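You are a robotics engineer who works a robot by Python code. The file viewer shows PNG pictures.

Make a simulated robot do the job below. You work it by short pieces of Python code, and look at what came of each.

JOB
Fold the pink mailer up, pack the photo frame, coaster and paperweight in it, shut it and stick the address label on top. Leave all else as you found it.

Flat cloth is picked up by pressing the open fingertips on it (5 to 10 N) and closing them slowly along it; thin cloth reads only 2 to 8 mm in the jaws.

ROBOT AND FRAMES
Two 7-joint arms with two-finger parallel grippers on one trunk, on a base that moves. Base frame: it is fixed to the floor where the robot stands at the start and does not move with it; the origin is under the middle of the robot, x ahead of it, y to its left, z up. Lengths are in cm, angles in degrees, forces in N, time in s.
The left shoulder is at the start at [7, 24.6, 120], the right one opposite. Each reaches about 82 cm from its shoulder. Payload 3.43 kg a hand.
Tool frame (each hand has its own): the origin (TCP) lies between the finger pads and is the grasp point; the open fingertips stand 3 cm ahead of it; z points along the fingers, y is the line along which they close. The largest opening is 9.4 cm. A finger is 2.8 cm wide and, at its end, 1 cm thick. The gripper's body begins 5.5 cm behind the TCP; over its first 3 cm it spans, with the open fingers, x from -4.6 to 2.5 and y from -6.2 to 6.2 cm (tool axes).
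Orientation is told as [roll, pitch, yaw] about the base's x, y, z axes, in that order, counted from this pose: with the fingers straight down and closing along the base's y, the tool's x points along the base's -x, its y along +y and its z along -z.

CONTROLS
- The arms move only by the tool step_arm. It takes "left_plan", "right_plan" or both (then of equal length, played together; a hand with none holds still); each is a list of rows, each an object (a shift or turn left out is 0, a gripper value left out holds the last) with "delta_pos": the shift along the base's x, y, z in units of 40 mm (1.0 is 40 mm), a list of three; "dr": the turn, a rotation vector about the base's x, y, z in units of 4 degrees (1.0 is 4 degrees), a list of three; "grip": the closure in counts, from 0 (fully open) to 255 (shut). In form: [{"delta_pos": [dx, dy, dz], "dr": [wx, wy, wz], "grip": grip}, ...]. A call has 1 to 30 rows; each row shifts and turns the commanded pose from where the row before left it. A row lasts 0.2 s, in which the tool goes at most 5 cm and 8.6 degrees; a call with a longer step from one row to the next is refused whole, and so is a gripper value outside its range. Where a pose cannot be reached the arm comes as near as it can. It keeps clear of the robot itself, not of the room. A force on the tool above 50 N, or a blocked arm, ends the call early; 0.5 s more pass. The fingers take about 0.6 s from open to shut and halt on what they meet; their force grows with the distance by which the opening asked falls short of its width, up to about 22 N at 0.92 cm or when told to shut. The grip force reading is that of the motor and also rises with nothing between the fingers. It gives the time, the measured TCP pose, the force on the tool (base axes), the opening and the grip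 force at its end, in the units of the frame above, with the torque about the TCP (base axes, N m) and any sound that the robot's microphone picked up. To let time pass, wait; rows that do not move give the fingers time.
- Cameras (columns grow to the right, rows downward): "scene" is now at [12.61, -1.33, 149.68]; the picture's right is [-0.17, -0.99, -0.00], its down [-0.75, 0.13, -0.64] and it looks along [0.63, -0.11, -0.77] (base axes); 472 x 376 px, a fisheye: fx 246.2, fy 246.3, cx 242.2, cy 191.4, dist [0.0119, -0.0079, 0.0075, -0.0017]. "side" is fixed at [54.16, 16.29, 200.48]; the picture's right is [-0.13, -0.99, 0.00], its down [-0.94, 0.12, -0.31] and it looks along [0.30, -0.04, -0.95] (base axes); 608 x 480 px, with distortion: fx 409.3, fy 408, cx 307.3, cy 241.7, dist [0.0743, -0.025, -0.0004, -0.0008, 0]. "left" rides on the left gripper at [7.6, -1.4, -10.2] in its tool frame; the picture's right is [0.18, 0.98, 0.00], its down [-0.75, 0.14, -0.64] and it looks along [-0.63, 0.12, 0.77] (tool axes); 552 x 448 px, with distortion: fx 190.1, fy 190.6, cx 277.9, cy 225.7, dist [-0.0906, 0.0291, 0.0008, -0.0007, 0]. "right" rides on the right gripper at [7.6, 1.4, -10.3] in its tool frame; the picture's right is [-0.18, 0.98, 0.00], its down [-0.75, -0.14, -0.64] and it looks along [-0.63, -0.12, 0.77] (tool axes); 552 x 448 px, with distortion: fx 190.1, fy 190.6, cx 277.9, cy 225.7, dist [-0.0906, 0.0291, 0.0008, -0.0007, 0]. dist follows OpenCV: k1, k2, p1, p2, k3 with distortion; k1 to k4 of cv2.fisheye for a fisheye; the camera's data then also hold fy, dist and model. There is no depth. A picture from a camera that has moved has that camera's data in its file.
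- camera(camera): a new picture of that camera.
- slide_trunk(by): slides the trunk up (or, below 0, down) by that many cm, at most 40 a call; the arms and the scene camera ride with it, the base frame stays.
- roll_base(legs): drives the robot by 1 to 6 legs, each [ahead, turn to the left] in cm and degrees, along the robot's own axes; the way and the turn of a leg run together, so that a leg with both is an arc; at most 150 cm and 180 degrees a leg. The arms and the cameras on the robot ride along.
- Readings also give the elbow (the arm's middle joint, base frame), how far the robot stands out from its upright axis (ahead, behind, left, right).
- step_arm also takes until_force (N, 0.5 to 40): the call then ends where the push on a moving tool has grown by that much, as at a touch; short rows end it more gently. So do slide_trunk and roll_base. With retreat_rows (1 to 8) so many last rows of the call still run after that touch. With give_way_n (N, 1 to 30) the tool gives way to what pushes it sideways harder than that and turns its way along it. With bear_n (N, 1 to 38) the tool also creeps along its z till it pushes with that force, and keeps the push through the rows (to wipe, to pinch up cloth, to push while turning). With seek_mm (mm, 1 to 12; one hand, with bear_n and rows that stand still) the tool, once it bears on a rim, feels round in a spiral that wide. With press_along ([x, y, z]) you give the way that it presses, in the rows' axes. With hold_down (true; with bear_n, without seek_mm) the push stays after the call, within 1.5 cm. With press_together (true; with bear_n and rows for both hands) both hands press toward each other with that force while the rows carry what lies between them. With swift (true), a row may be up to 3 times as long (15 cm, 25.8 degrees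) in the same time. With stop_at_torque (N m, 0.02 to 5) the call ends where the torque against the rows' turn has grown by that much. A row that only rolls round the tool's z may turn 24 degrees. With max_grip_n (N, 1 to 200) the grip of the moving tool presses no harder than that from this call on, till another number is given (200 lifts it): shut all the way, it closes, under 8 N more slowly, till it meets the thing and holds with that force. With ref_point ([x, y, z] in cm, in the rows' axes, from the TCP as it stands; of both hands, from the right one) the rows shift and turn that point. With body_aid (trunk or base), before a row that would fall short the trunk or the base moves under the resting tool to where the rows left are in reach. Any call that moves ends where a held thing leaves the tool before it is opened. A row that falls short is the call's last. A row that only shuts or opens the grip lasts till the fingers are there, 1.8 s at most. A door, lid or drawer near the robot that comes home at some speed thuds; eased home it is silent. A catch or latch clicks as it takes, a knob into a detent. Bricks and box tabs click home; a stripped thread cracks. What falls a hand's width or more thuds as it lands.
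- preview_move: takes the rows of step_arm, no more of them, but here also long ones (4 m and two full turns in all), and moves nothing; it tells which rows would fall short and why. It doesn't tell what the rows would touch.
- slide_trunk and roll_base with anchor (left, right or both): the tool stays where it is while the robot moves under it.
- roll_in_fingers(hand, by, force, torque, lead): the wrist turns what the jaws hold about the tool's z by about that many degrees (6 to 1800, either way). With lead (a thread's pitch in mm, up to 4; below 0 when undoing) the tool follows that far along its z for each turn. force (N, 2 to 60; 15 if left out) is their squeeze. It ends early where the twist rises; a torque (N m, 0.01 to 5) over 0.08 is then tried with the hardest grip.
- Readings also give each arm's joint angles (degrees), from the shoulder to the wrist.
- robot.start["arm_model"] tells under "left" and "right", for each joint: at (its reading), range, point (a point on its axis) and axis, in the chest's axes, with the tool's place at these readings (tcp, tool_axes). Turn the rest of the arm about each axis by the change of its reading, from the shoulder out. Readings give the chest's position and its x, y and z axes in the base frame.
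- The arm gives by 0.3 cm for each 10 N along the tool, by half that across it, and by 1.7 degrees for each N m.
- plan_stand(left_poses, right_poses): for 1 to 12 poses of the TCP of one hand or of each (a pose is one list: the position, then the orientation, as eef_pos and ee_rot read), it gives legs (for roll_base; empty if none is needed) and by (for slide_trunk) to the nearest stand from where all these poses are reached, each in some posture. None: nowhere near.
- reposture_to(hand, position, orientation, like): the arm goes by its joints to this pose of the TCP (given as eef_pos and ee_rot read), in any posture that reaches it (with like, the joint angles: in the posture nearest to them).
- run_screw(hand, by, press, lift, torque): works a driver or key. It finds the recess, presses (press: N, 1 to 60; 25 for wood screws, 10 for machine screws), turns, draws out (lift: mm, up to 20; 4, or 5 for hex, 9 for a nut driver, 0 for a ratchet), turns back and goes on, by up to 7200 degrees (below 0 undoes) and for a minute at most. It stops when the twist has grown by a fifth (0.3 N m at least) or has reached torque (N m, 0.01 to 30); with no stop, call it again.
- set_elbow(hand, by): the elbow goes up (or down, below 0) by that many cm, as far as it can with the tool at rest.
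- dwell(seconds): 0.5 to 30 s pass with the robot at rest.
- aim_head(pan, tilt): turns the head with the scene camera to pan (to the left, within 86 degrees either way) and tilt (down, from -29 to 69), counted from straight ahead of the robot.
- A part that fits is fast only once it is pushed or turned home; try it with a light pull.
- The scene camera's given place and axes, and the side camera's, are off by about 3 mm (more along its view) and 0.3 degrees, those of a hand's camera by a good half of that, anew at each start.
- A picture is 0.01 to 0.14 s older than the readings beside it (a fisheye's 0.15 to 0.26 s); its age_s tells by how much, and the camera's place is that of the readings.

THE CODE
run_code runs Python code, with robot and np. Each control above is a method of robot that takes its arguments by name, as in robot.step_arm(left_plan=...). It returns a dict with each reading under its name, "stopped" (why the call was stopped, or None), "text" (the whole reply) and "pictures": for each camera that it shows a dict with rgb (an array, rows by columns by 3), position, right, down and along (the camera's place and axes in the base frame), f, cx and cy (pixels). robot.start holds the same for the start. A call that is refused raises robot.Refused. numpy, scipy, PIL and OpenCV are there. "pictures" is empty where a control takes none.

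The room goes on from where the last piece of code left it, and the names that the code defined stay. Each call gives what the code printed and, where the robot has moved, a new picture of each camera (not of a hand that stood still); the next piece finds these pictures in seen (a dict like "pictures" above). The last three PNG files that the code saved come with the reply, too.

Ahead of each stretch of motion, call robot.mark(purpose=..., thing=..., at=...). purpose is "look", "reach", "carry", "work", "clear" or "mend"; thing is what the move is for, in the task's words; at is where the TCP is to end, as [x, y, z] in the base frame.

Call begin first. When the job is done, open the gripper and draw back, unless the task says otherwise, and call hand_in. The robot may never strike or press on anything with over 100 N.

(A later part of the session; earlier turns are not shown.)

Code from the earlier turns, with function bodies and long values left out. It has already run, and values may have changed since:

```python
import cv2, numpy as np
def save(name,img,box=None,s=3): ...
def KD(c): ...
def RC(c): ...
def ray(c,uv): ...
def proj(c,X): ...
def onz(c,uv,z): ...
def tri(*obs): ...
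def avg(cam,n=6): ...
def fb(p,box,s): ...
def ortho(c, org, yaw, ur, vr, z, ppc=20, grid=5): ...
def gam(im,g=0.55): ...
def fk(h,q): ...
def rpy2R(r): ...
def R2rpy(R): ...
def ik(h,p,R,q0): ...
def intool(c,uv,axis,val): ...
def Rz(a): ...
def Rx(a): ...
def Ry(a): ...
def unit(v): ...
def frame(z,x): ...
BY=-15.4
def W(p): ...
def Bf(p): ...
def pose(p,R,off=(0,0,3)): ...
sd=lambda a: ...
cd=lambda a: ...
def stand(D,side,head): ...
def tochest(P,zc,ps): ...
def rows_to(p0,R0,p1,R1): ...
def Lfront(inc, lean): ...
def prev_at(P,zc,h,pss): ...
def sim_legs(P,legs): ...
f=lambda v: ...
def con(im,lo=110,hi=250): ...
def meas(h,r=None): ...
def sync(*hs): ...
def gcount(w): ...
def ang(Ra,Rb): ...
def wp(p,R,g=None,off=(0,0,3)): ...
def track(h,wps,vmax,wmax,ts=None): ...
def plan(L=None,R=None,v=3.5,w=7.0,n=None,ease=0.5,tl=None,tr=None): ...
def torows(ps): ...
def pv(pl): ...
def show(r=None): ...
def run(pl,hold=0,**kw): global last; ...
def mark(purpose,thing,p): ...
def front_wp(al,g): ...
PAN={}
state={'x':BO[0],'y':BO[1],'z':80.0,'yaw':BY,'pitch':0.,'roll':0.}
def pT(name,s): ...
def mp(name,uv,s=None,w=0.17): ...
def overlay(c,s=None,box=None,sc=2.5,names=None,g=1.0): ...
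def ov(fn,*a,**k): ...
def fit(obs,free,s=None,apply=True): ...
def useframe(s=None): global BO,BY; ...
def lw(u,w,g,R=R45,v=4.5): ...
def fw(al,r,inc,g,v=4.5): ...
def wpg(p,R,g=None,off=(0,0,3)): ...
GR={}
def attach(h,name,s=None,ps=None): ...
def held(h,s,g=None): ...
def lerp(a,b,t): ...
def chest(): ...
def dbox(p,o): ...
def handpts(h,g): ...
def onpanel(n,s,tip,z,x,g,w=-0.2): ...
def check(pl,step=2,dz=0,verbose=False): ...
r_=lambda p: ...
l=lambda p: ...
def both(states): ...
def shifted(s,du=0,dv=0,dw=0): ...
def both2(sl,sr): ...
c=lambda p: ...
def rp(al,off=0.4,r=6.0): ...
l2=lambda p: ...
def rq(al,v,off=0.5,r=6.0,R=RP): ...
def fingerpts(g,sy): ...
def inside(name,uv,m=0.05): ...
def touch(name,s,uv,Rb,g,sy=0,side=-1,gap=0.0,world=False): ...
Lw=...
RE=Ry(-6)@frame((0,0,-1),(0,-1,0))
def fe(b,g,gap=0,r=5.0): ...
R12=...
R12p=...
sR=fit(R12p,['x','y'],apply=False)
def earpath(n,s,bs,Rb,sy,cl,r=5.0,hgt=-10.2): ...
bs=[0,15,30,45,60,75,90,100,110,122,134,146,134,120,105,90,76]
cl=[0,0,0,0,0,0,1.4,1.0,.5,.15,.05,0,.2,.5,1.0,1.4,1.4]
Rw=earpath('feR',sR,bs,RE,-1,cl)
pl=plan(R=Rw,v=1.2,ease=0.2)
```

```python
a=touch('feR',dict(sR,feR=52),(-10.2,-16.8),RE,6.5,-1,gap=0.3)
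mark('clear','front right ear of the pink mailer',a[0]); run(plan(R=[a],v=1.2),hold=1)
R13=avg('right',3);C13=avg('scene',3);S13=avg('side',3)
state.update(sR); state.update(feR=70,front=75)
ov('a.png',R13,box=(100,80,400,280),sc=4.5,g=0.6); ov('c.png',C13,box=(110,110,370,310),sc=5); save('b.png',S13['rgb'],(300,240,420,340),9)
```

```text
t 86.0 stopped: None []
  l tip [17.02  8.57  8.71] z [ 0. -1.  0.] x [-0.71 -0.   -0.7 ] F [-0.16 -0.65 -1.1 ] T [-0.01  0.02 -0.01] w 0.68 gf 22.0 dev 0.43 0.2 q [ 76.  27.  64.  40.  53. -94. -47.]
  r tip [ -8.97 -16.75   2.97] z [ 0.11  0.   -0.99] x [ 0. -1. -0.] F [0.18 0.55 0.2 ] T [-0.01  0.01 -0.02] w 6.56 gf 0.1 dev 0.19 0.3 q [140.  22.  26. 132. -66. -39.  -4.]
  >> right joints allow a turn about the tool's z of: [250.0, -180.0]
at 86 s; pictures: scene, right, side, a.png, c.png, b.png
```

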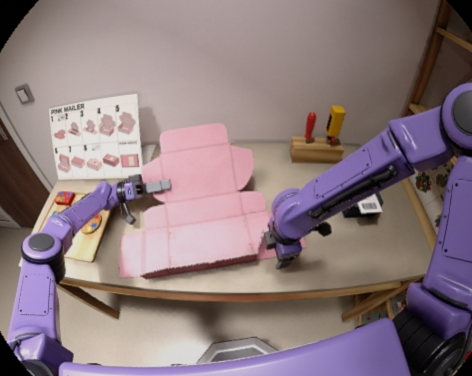

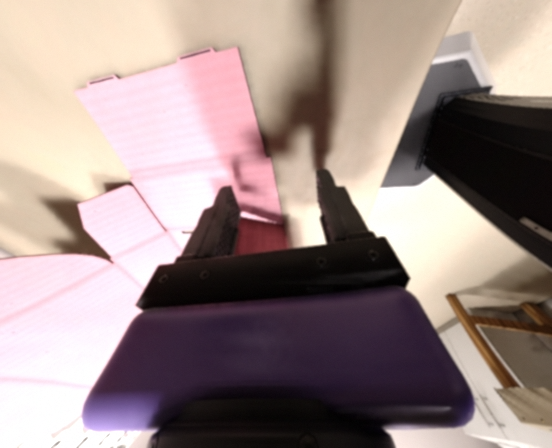

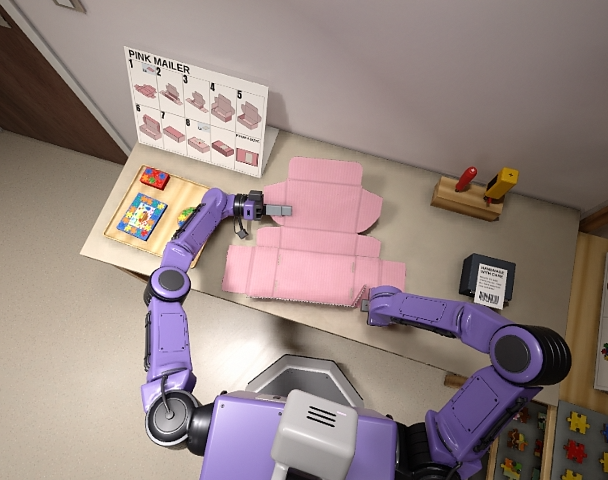

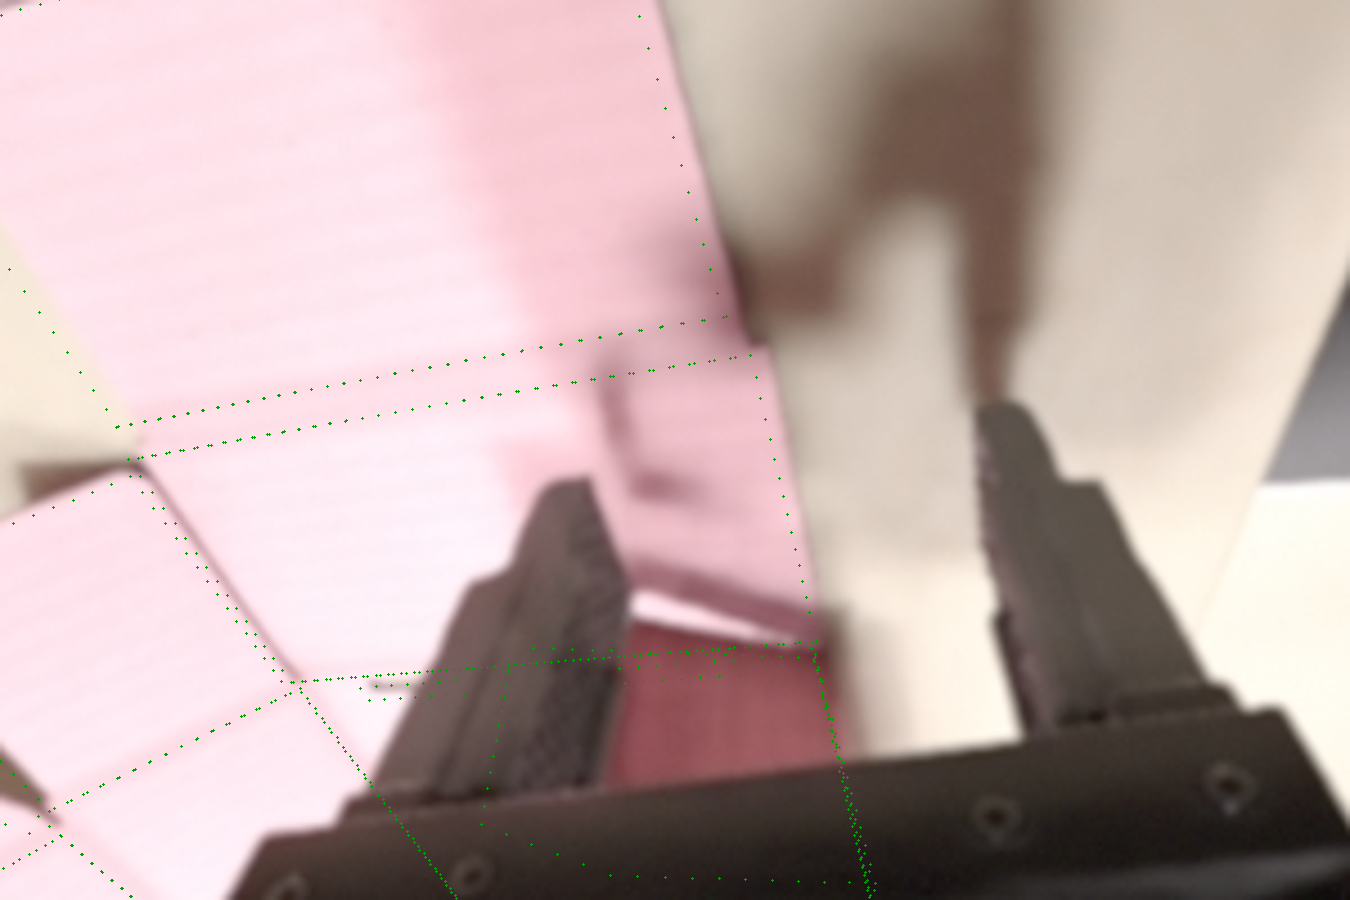

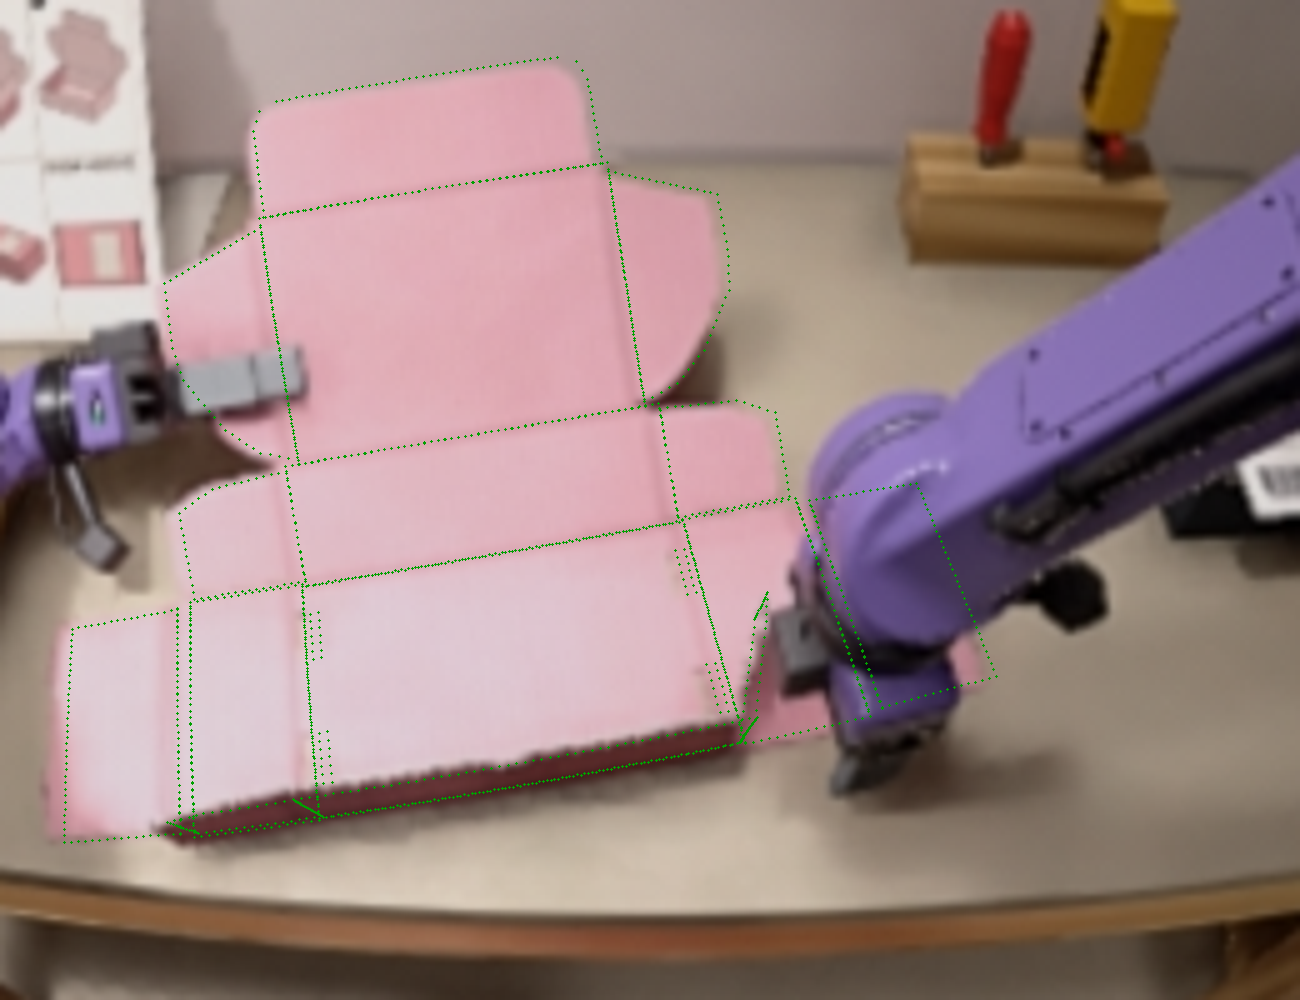

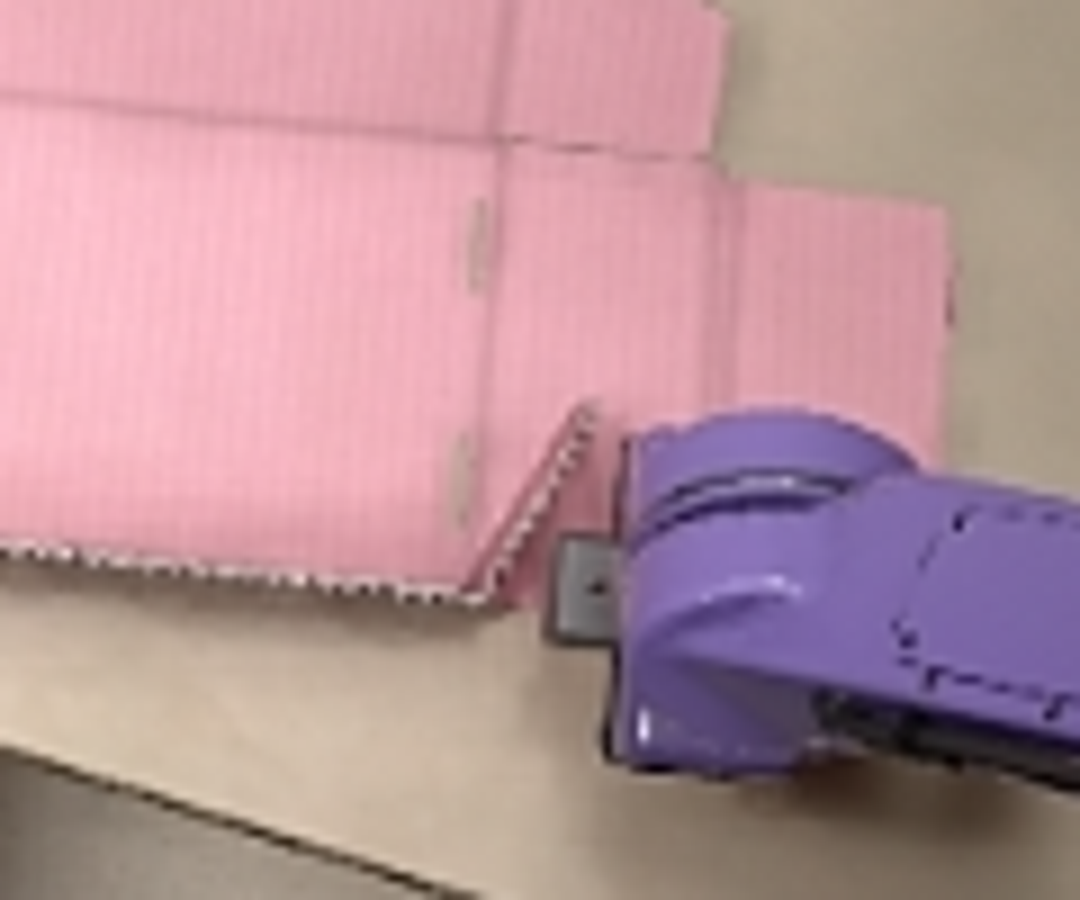

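```python
r4=lambda p:fb(p,(100,80),4.5)
sR=fit([(R13,'outR',(-7.65,-18.85),r4((768,345))),(R13,'beR',(7.85,-18.5),r4((140,468))),(R13,'back',(14.7,-11.3),r4((58,822))),(R13,'base',(5.5,-11.2),r4((372,686))),(R13,'base',(-7.65,-11.6),r4((826,648)))],['x','y'],apply=False)
print(Bf([sR['x'],sR['y'],80])); state.update(x=sR['x'],y=sR['y'])
bs=[60,75,90,100,110,122,134,146,157]; cl=[0,0,1.4,1.0,.5,.15,.05,0,0]
Rw=earpath('feR',dict(state,front=76),bs,RE,-1,cl)
pl=plan(R=Rw,v=1.4,ease=0.3)
mark('work','fold the front right ear of the pink mailer in',Rw[-1][0]); run(pl,hold=6)
R14=avg('right',2); ov('b.png',avg('scene',2),dict(state,front=84,feR=157),box=(110,110,370,310),sc=5)
bs=[140,122,108,98,86,74]; cl=[0,0,0,.3,1,1]
Rw=earpath('feR',dict(state,front=82),bs,RE,-1,cl); Rw[-1]=touch('feR',dict(state,front=80,feR=66),(-10.2,-16.6),RE,6.0,-1,gap=0.3)
mark('clear','front right ear of the pink mailer',Rw[-1][0]); run(plan(R=Rw,v=1.4,ease=0.3),hold=1)
R13=avg('right',3);C13=avg('scene',3);S13=avg('side',3)
state.update(feR=85,front=80)
ov('c.png',C13,box=(110,110,370,310),sc=5); save('a.png',S13['rgb'],(300,240,420,340),9)
```

```text
{'x': np.float64(81.1), 'y': np.float64(9.5)} res [0.9 0.9 1.6 0.4 1.8]
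[-0.62 -0.09  0.  ]
t 88.7 stopped: None []
  l tip [16.99  8.66  8.75] z [-0.01 -1.   -0.  ] x [-0.71  0.01 -0.7 ] F [2.44 2.39 1.7 ] T [ 0.25  0.   -0.27] w 0.68 gf 22.4 dev 0.44 0.4 q [ 76.  27.  64.  39.  53. -95. -46.]
  r tip [-7.67 -8.26  2.89] z [ 0.11  0.   -0.99] x [-0. -1. -0.] F [-0.72 -1.39  0.3 ] T [-0.01  0.04 -0.05] w 2.72 gf 0.7 dev 0.23 0.2 q [134.   9.  37. 122. -58. -41.   2.]
  >> right joints allow a turn about the tool's z of: [140.0, -190.0]
t 90.7 stopped: None []
  l tip [17.03  8.59  8.72] z [ 0. -1.  0.] x [-0.71 -0.   -0.7 ] F [-0.34  0.13 -0.5 ] T [-0.06  0.01  0.  ] w 0.68 gf 22.3 dev 0.43 0.3 q [ 76.  27.  64.  40.  53. -94. -47.]
  r tip [ -8.58 -15.68   3.25] z [ 0.1  -0.   -0.99] x [-0. -1.  0.] F [-0.22  0.05  0.  ] T [0.01 0.02 0.01] w 5.96 gf 0.0 dev 0.45 0.2 q [139.  20.  28. 130. -64. -39.  -4.]
  >> right joints allow a turn about the tool's z of: [230.0, -180.0]
at 91 s; pictures: scene, right, side, b.png, c.png, a.png
```

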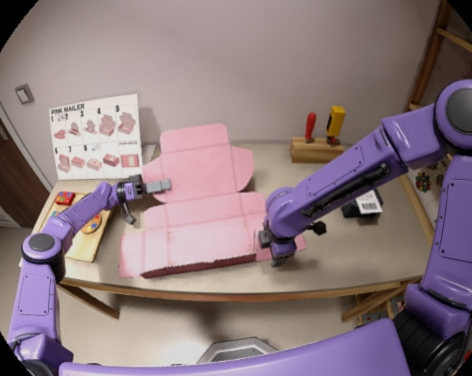

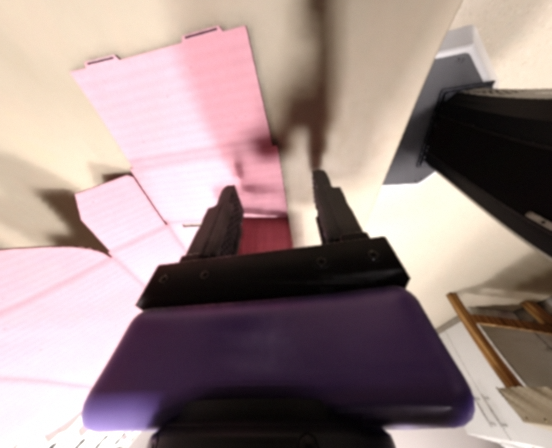

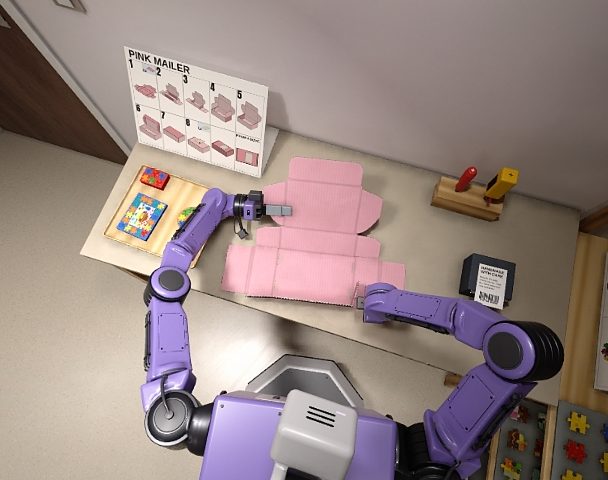

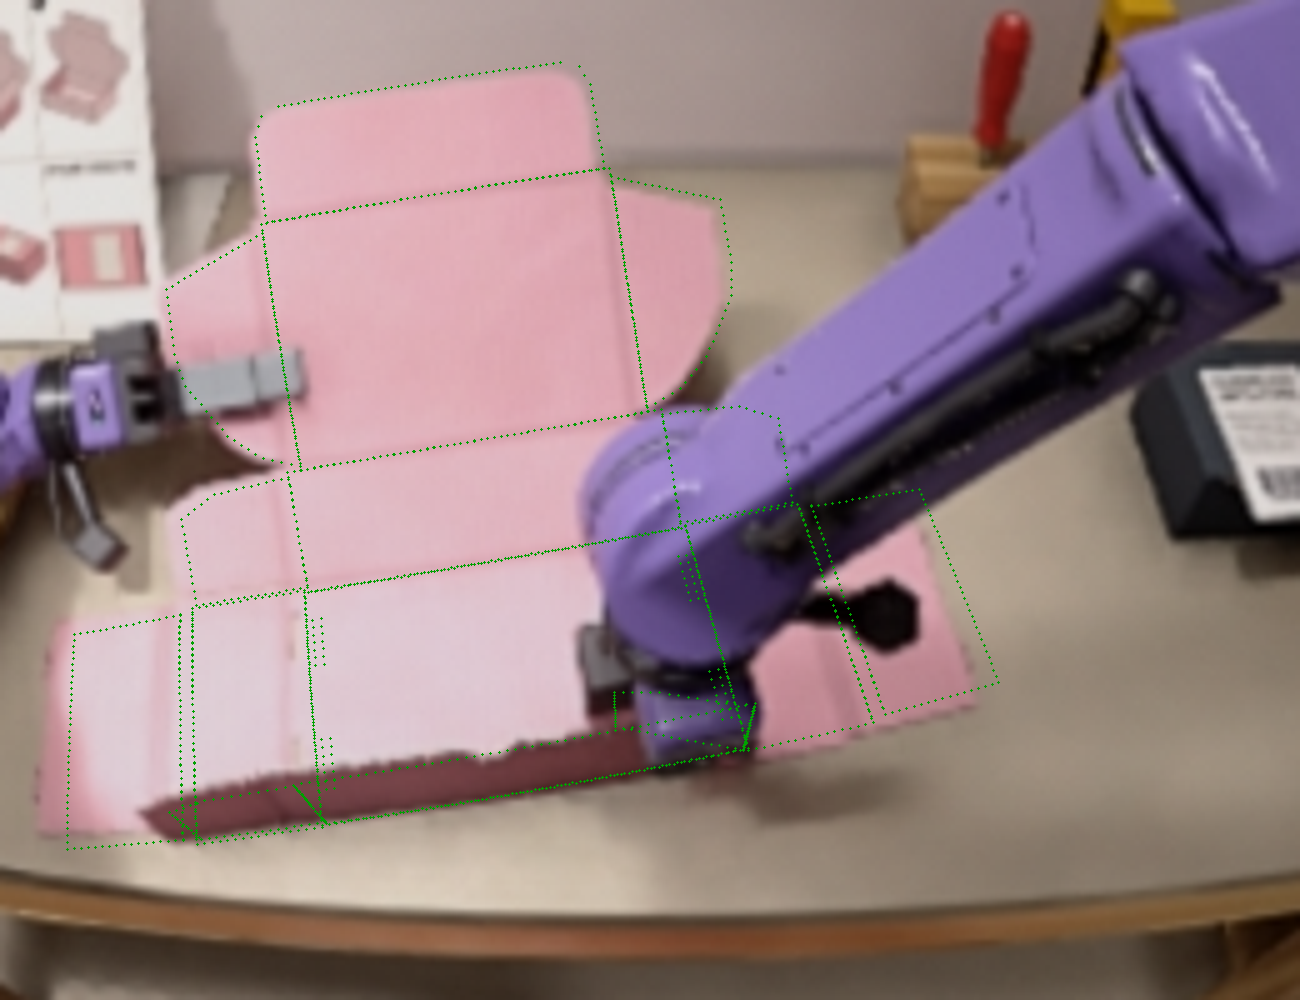

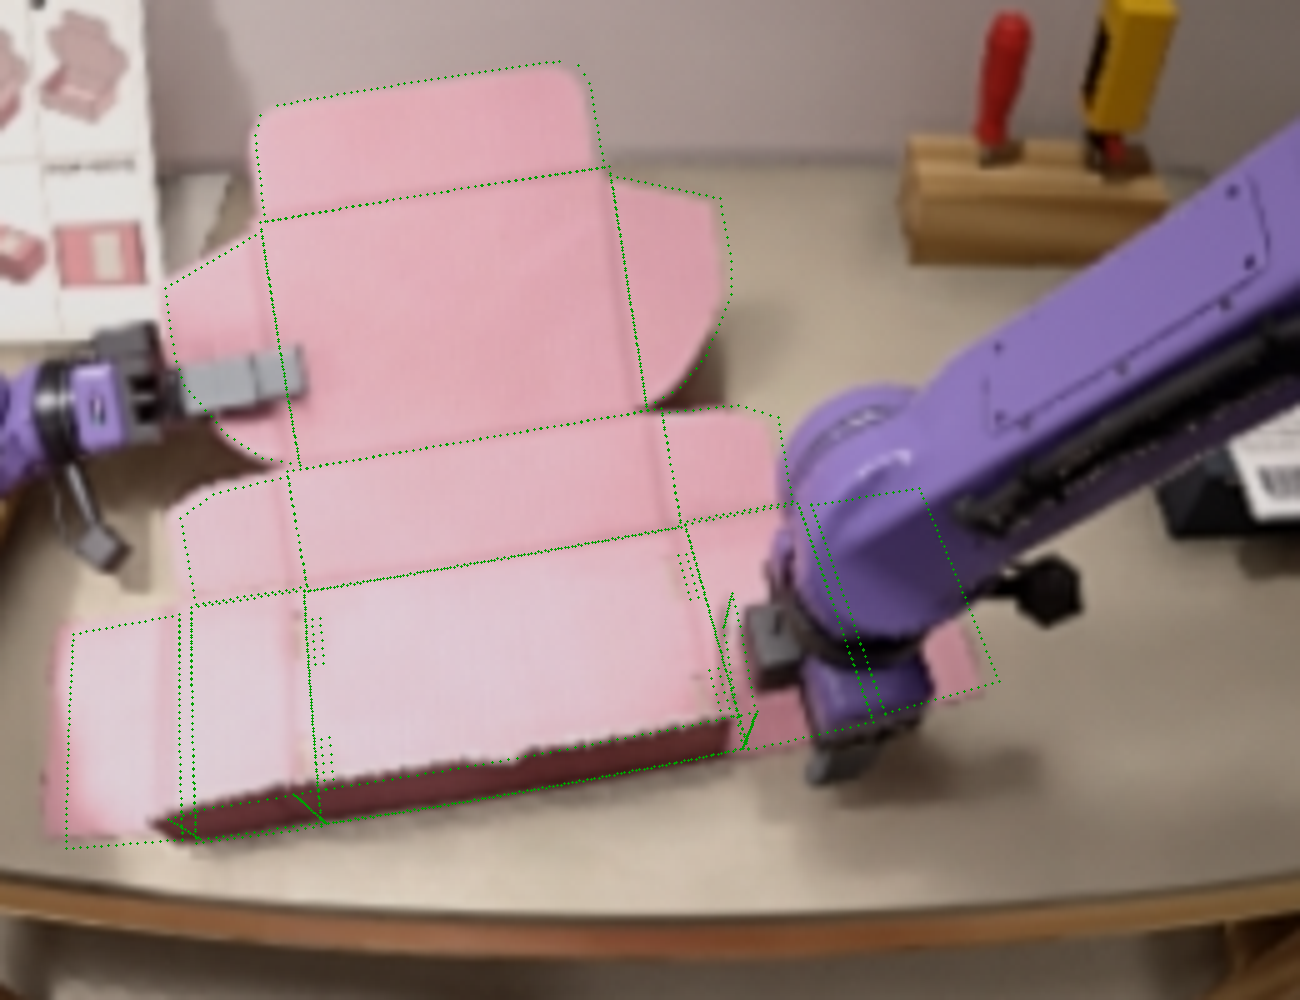

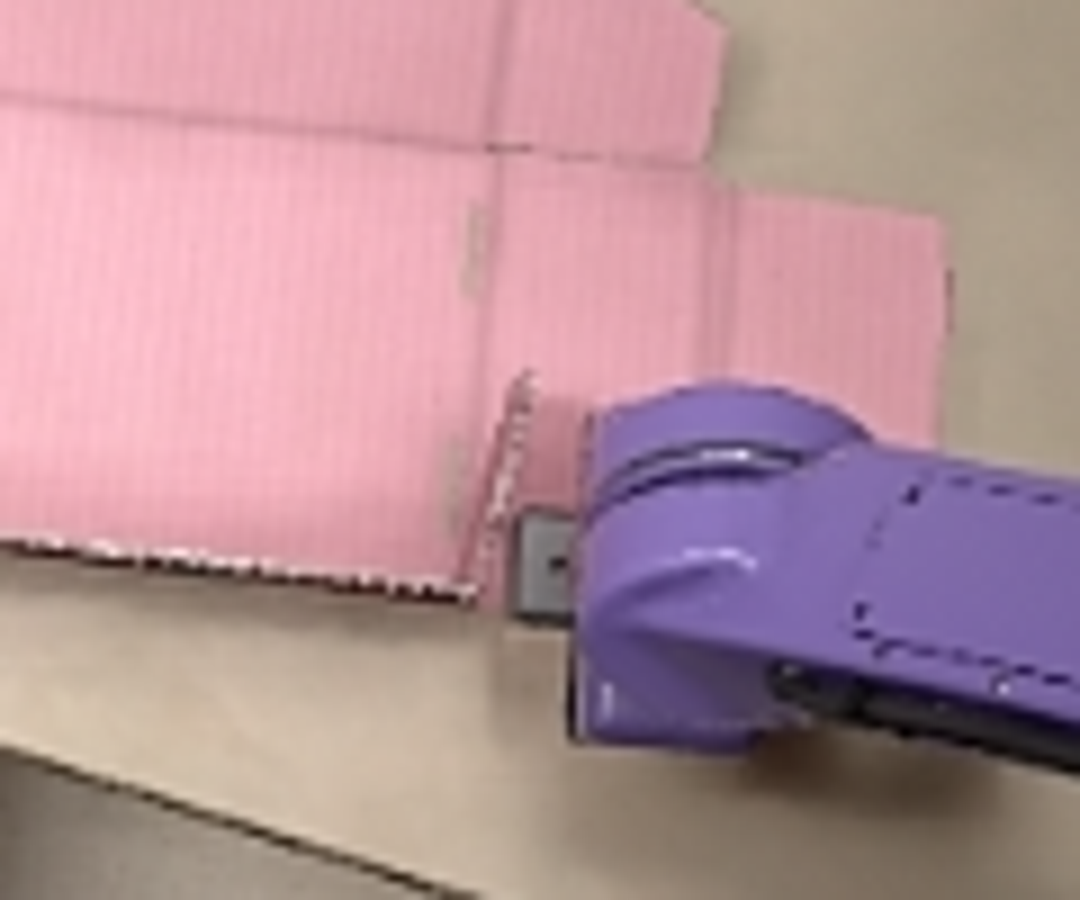

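```python
L13=avg('left',2)
c=lambda p:fb(p,(110,110),5)
save('a.png',R13['rgb'],(0,0,552,300),2.5)
def ground(s,name='base',pt=(-7.55,11.7),ref=None,z=80.0):
    """shift s so that the given point lies where it lies in ref"""
    d=mp(name,pt,ref,0)[0]-mp(name,pt,s,0)[0]; return dict(s,x=s['x']+d[0],y=s['y']+d[1],z=s['z']+d[2])
def tipped(s,roll,lift,sg=1):
    p=-np.degrees(np.arcsin(lift/15.1)); t=dict(s,roll=-sg*roll,pitch=p,back=s['back']+p); return ground(t,pt=(-7.55,sg*11.7),ref=s)
Rn=lambda p:fb(p,(0,0),1)
sR=fit([(R13,'inR',(-7.05,-26.7),(245,27)),(R13,'inR',(7.05,-26.7),(71,71)),(R13,'outR',(-7.65,-18.85),(277,146)),(R13,'beR',(7.85,-18.5),(131,175)),(R13,'beR',(13.1,-18.5),(76,194)),(R13,'back',(14.7,-11.3),(110,254))],['x','y','yaw','back'],apply=False)
state.update(sR); state.update(feR=80,front=80,lid=44.5-sR['back']); useframe(); sync(); attach('left','lid'); print(GR['left'])
ov('b.png',R13,box=(0,0,552,300),sc=2.5)
sT=tipped(state,4.5,1.5)
def wallR(s,io,sg=-1):
    R,_=pT('back',s); return R@frame((0,-sg*cd(io),-sd(io)),(-1,0,0))
def be(s,b,Rw_,g,gap=0,r=5.2,rad=4.4,n='beR'):
    sg=1 if n[-1]=='L' else -1; s=dict(s); s[n]=b
    return touch(n,s,(7.55+rad,sg*(11.45+r)),Rw_,g,sg,gap=gap,world=True)
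a=be(sT,0,wallR(sT,38),4.5,0.7); a0=(a[0]-3.6*a[1][:,2]-0.2*a[1][:,1],a[1],4.5)
Rw=[wp((-3,-20,7),frame((0.15,0.3,-1),(-0.7,-0.7,0)),5),a0]
pl=plan([held('left',sT)],Rw); check(pl); check({'right':[a]}); pv(pl)
```

```text
{'x': np.float64(81.19), 'y': np.float64(9.81), 'yaw': np.float64(-13.89), 'back': np.float64(33.55)} res [2.8 4.1 4.  1.3 2.  1.6]
('lid', array([20.64, 11.78,  0.69]), array([[-1.  ,  0.  ,  0.02],
       [-0.02,  0.01, -1.  ],
       [-0.  , -1.  , -0.01]]))
left ikerr 0.0 q [ 75.  27.  67.  39.  56. -98. -45.] q4 39.0 40.0 {'table': 1.6, 'card': 6.1, 'tray': 0.9, 'coaster': 2.2}
right ikerr 0.0 q [106.  59.  51. 100. -14. -30. -24.] q4 100.0 130.0 {'table': 2.8}
right ikerr 0.0 q [ 97.  55.  59.  97. -21. -28. -20.] q4 97.0 97.0 {'table': 3.0}
preview(15 rows): every row is in reach
at 91 s; pictures: scene, side, a.png, b.png
```

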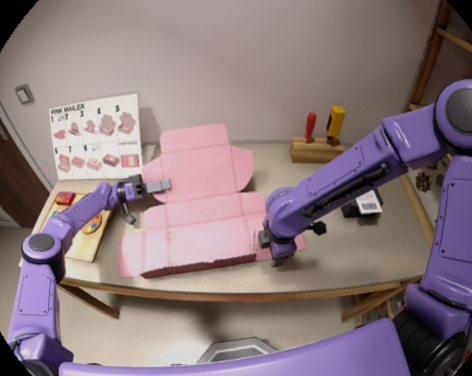

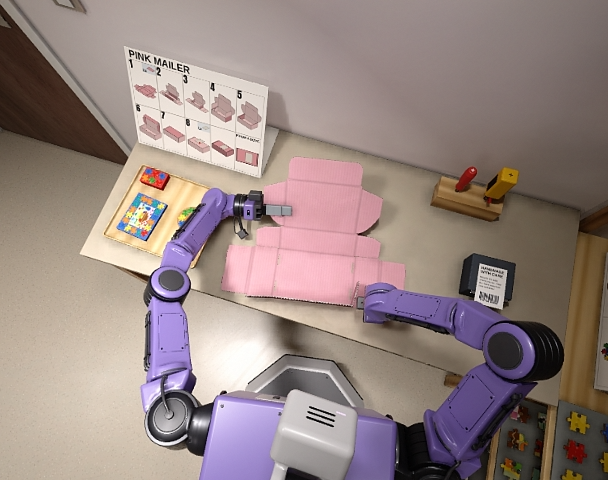

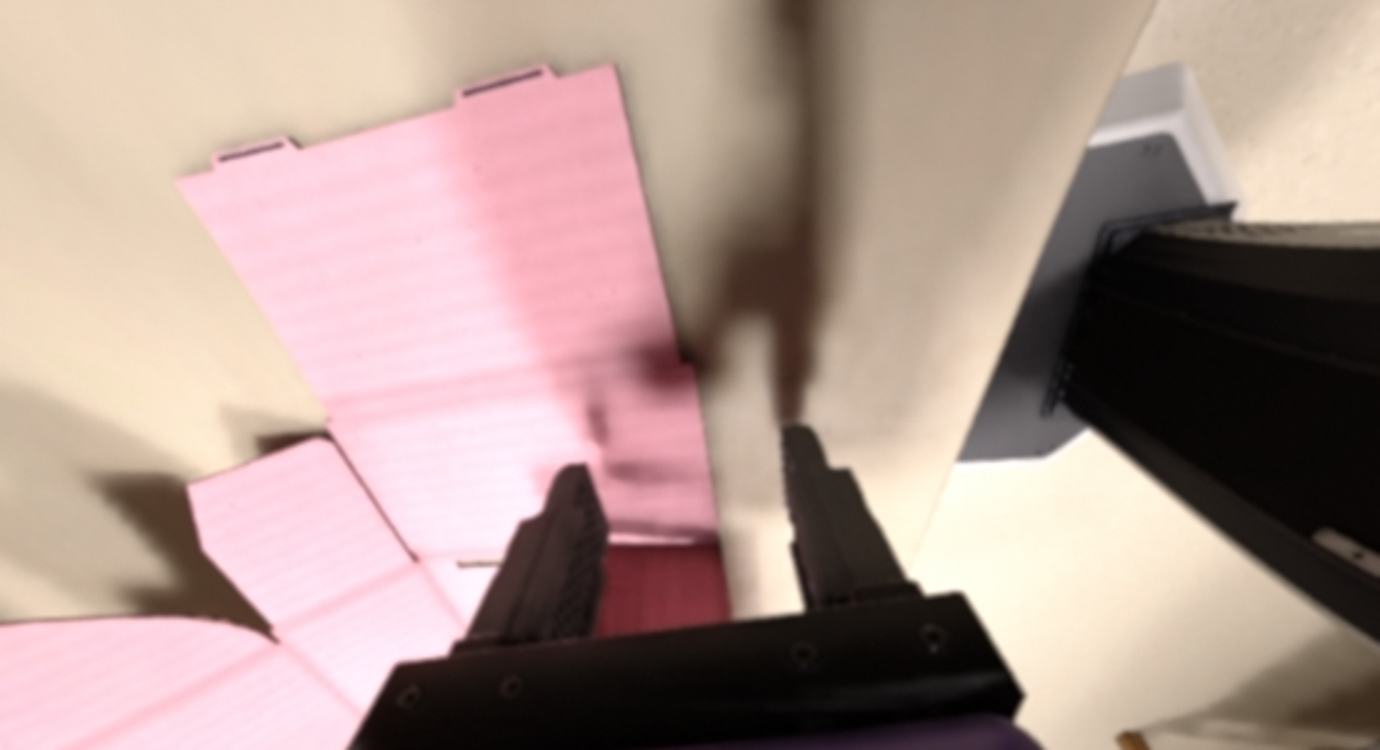

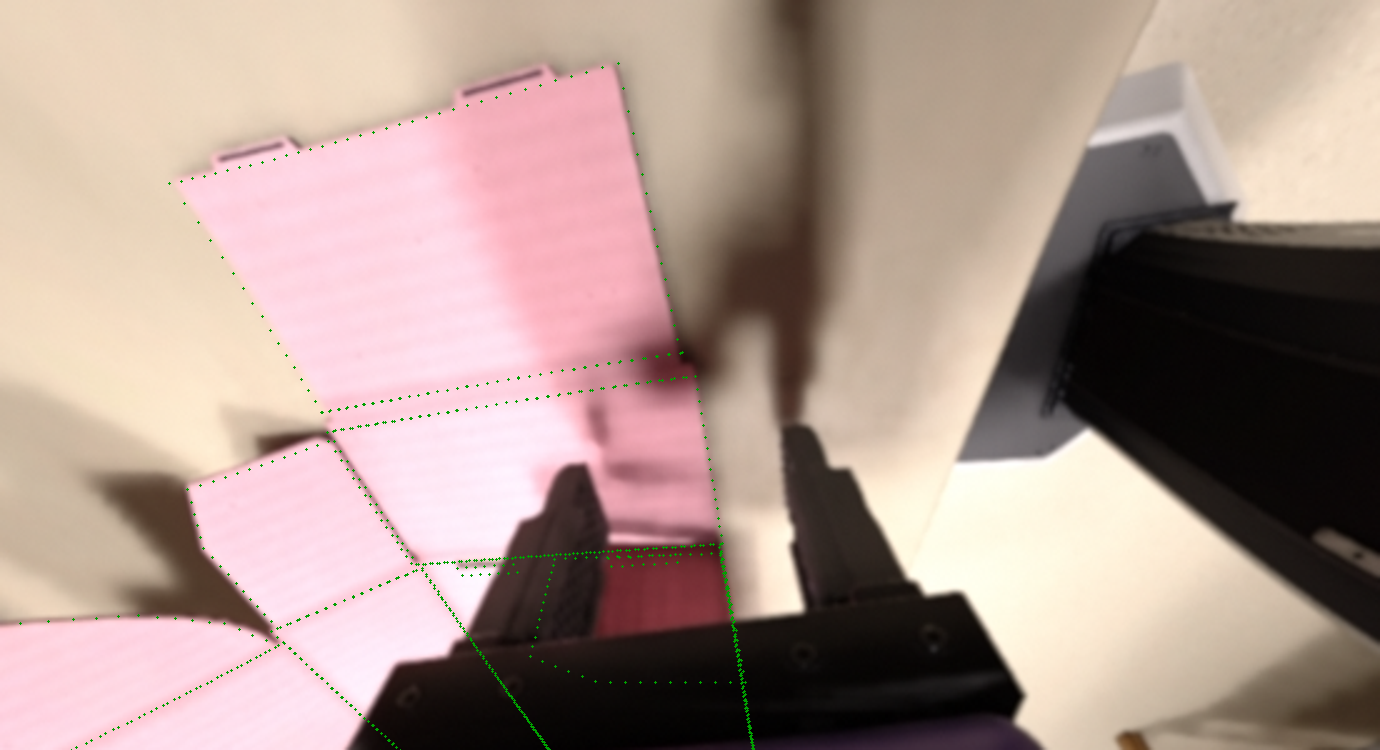

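```python
state.update(back=37,lid=7.5); attach('left','lid'); sFlat=dict(state)
sT=tipped(state,4.5,1.7)
a=be(sT,0,wallR(sT,38),4.5,0.7); a0=(a[0]-3.8*a[1][:,2]-0.2*a[1][:,1],a[1],4.5)
Rw=[wp((-3,-20,7),frame((0.15,0.3,-1),(-0.7,-0.7,0)),5),a0]
pl=plan([held('left',sT)],Rw)
mark('reach','back right ear of the pink mailer',a[0]); run(pl)
state.update(sT)
R14=avg('right',3);C14=avg('scene',2);L14=avg('left',2)
ov('a.png',R14,box=(0,0,552,300),sc=2.5); ov('c.png',C14,box=(110,110,370,310),sc=5); ov('b.png',L14,box=(100,0,452,280),sc=3)
```

```text
t 94.2 stopped: None []
  l tip [17.06  9.49 10.48] z [ 0.02 -1.    0.08] x [-0.72 -0.07 -0.7 ] F [-0.03 -0.32 -1.  ] T [ 0.11 -0.12  0.01] w 0.68 gf 22.4 dev 0.29 0.4 q [ 76.  28.  66.  40.  56. -98. -45.]
  r tip [ 10.12 -18.26   7.97] z [ 0.38  0.74 -0.55] x [-0.8  -0.04 -0.6 ] F [-0.66 -0.27 -0.6 ] T [ 0.01 -0.02 -0.01] w 4.5 gf 0.1 dev 0.41 0.4 q [105.  61.  52. 102. -16. -28. -27.]
  >> left joints allow a turn about the tool's z of: [130.0, -220.0]
  >> right joints allow a turn about the tool's z of: [260.0, -170.0]
at 94 s; pictures: scene, right, left, side, a.png, c.png, b.png
```

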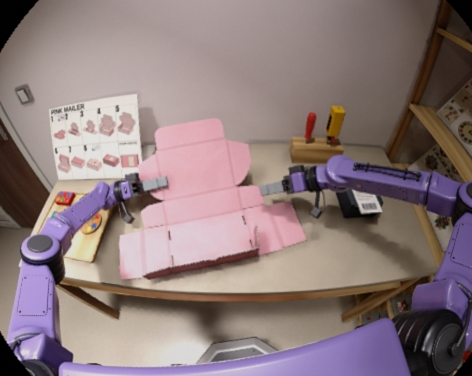

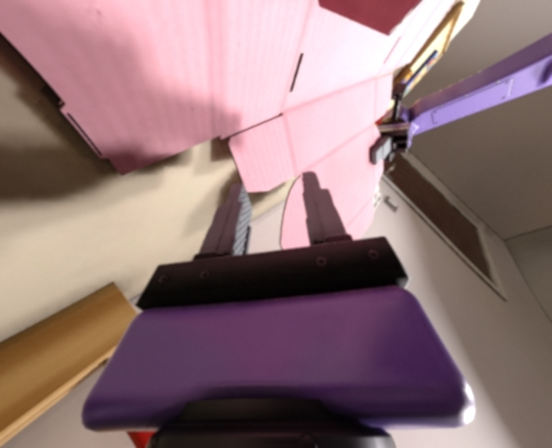

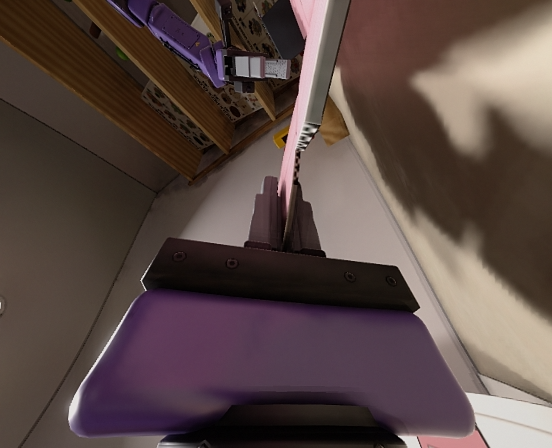

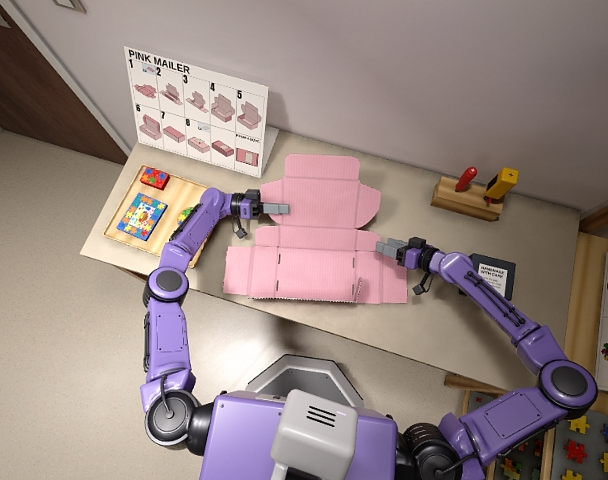

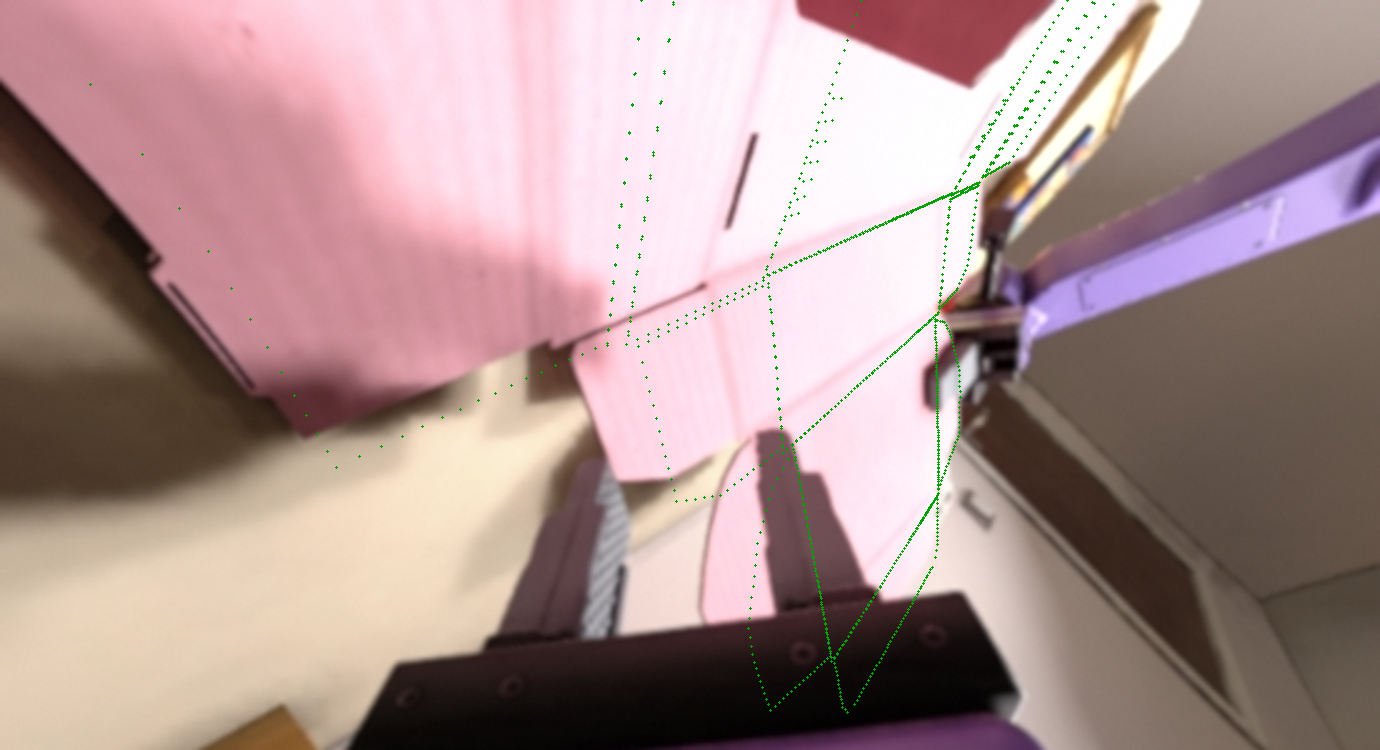

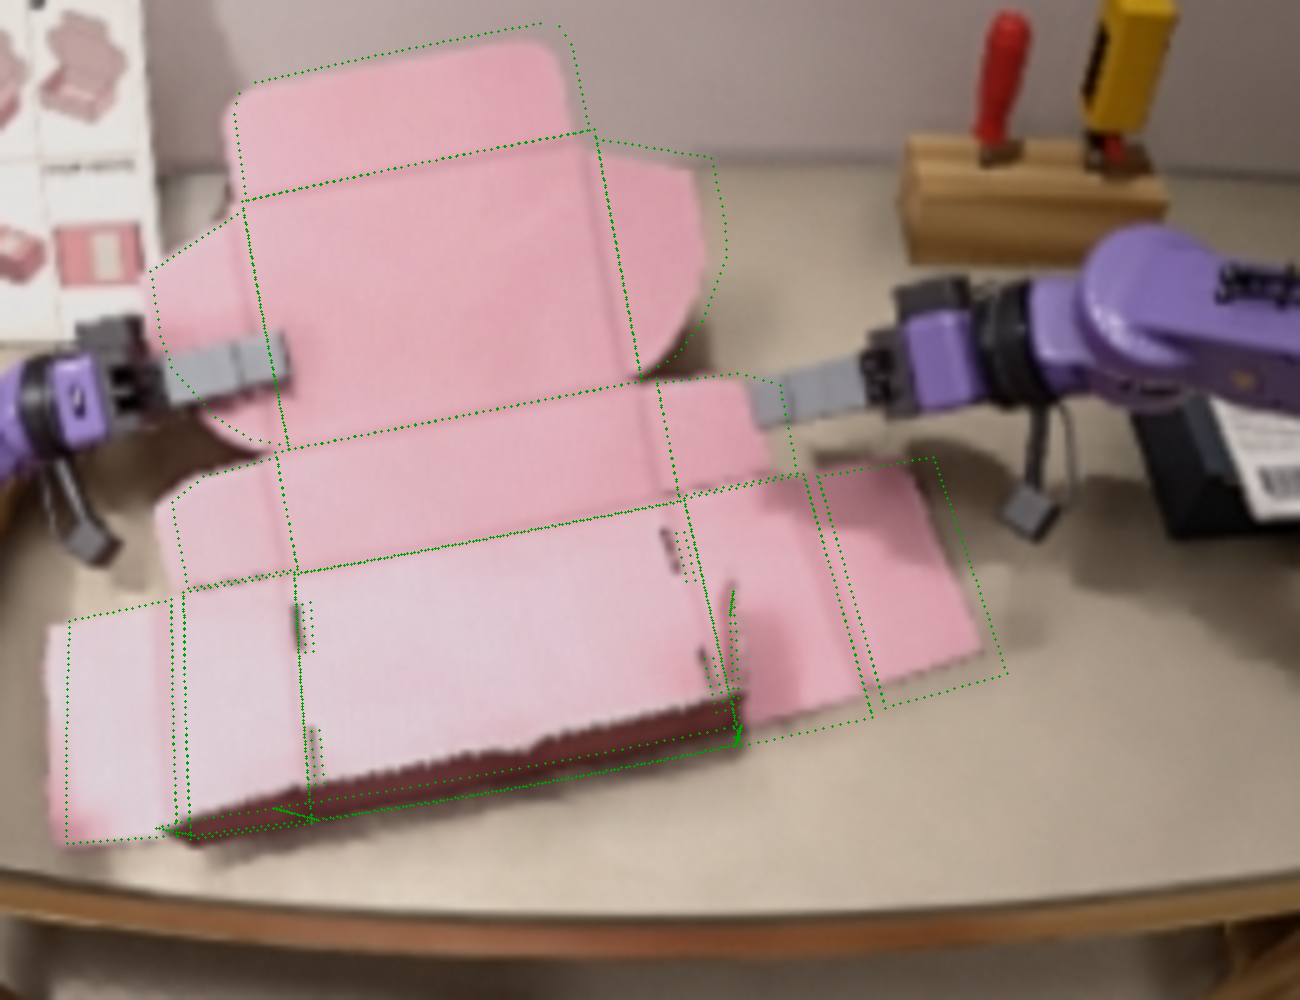

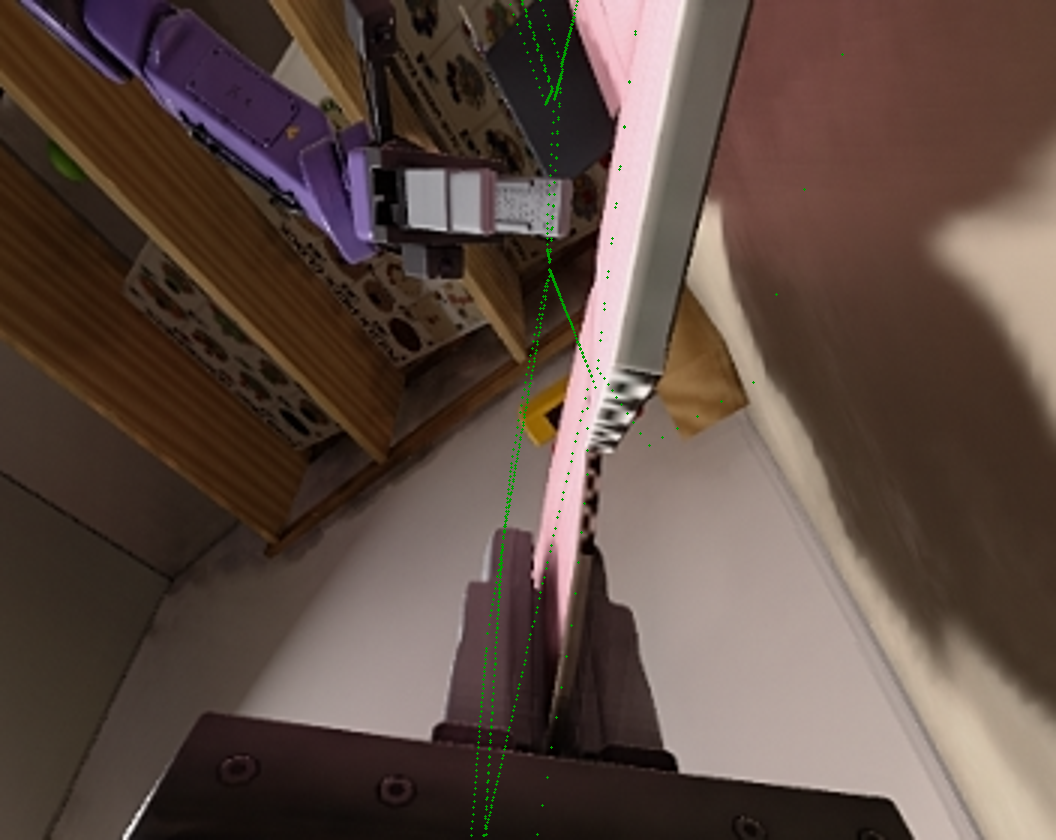

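```python
obs=[(R14,'inR',(7.05,-26.7),l2((303,437))),(R14,'outR',(7.65,-18.85),l2((551,347))),(R14,'base',(7.7,-11.55),l2((706,286))),(R14,'base',(2.4,-11.2),l2((756,134))),(R14,'base',(5.5,-11.2),l2((728,228))),(R14,'beR',(13.1,-18.5),l2((620,482))),(R14,'feR',(-13.1,-18.5),l2((970,88))),(R14,'feR',(-7.85,-18.4),l2((800,15))),
(C14,'inR',(7.05,-26.7),c((917,468))),(C14,'inR',(-7.05,-26.7),c((990,652))),(C14,'dustR',(26.9,-17),c((700,170))),(C14,'lid',(29.75,10.4),c((243,207))),(C14,'lid',(29.75,-10.4),c((583,147))),(C14,'base',(3.95,11.2),c((304,626))),(C14,'base',(-3.95,11.2),c((320,757))),(C14,'inL',(7.05,26.7),c((55,627)))]
fit(obs,['x','y','z','yaw','pitch','roll','back','lid','feR','front'])
for n,p in [('beR',(12,-18.5)),('inR',(0,-26.7)),('inR',(7,-26.7)),('base',(-7.55,-11.7)),('base',(7.55,-11.7)),('base',(-7.55,11.7)),('base',(7.55,11.7))]: print(n,p,round(mp(n,p,state,0)[0][2]-80,2))
ov('a.png',R14,box=(0,0,552,300),sc=2.5)
for io in (38,30,24):
    a=be(state,0,wallR(state,io),4.5,0.3,r=5.3,rad=4.9); print(io); check({'right':[a]})
```

```text
{'x': np.float64(81.9), 'y': np.float64(9.29), 'z': np.float64(81.04), 'yaw': np.float64(-9.43), 'pitch': np.float64(-4.15), 'roll': np.float64(1.67), 'back': np.float64(39.58), 'lid': np.float64(-6.86), 'feR': np.float64(86.98), 'front': np.float64(84.4)} res [0.4 1.9 0.2 2.1 1.5 0.2 1.4 2.8 3.9 0.7 0.9 1.  0.5 0.4 1.4 0.3]
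beR (12, -18.5) 4.15
inR (0, -26.7) 0.26
inR (7, -26.7) 0.77
base (-7.55, -11.7) 0.15
base (7.55, -11.7) 1.24
base (-7.55, 11.7) 0.83
base (7.55, 11.7) 1.92
38
right ikerr 0.0 q [ 82.  54.  71.  88.  -1. -34. -49.] q4 88.0 88.0 {'table': 1.6, 'disp': 4.7}
30
right ikerr 0.0 q [ 78.  52.  74.  81.   9. -48. -53.] q4 81.0 81.0 {'table': 1.8, 'disp': 2.6}
24
right ikerr 0.0 q [ 76.  50.  75.  74.  16. -58. -53.] q4 74.0 74.0 {'table': 1.9, 'disp': 1.2}
at 94 s; pictures: a.png
```

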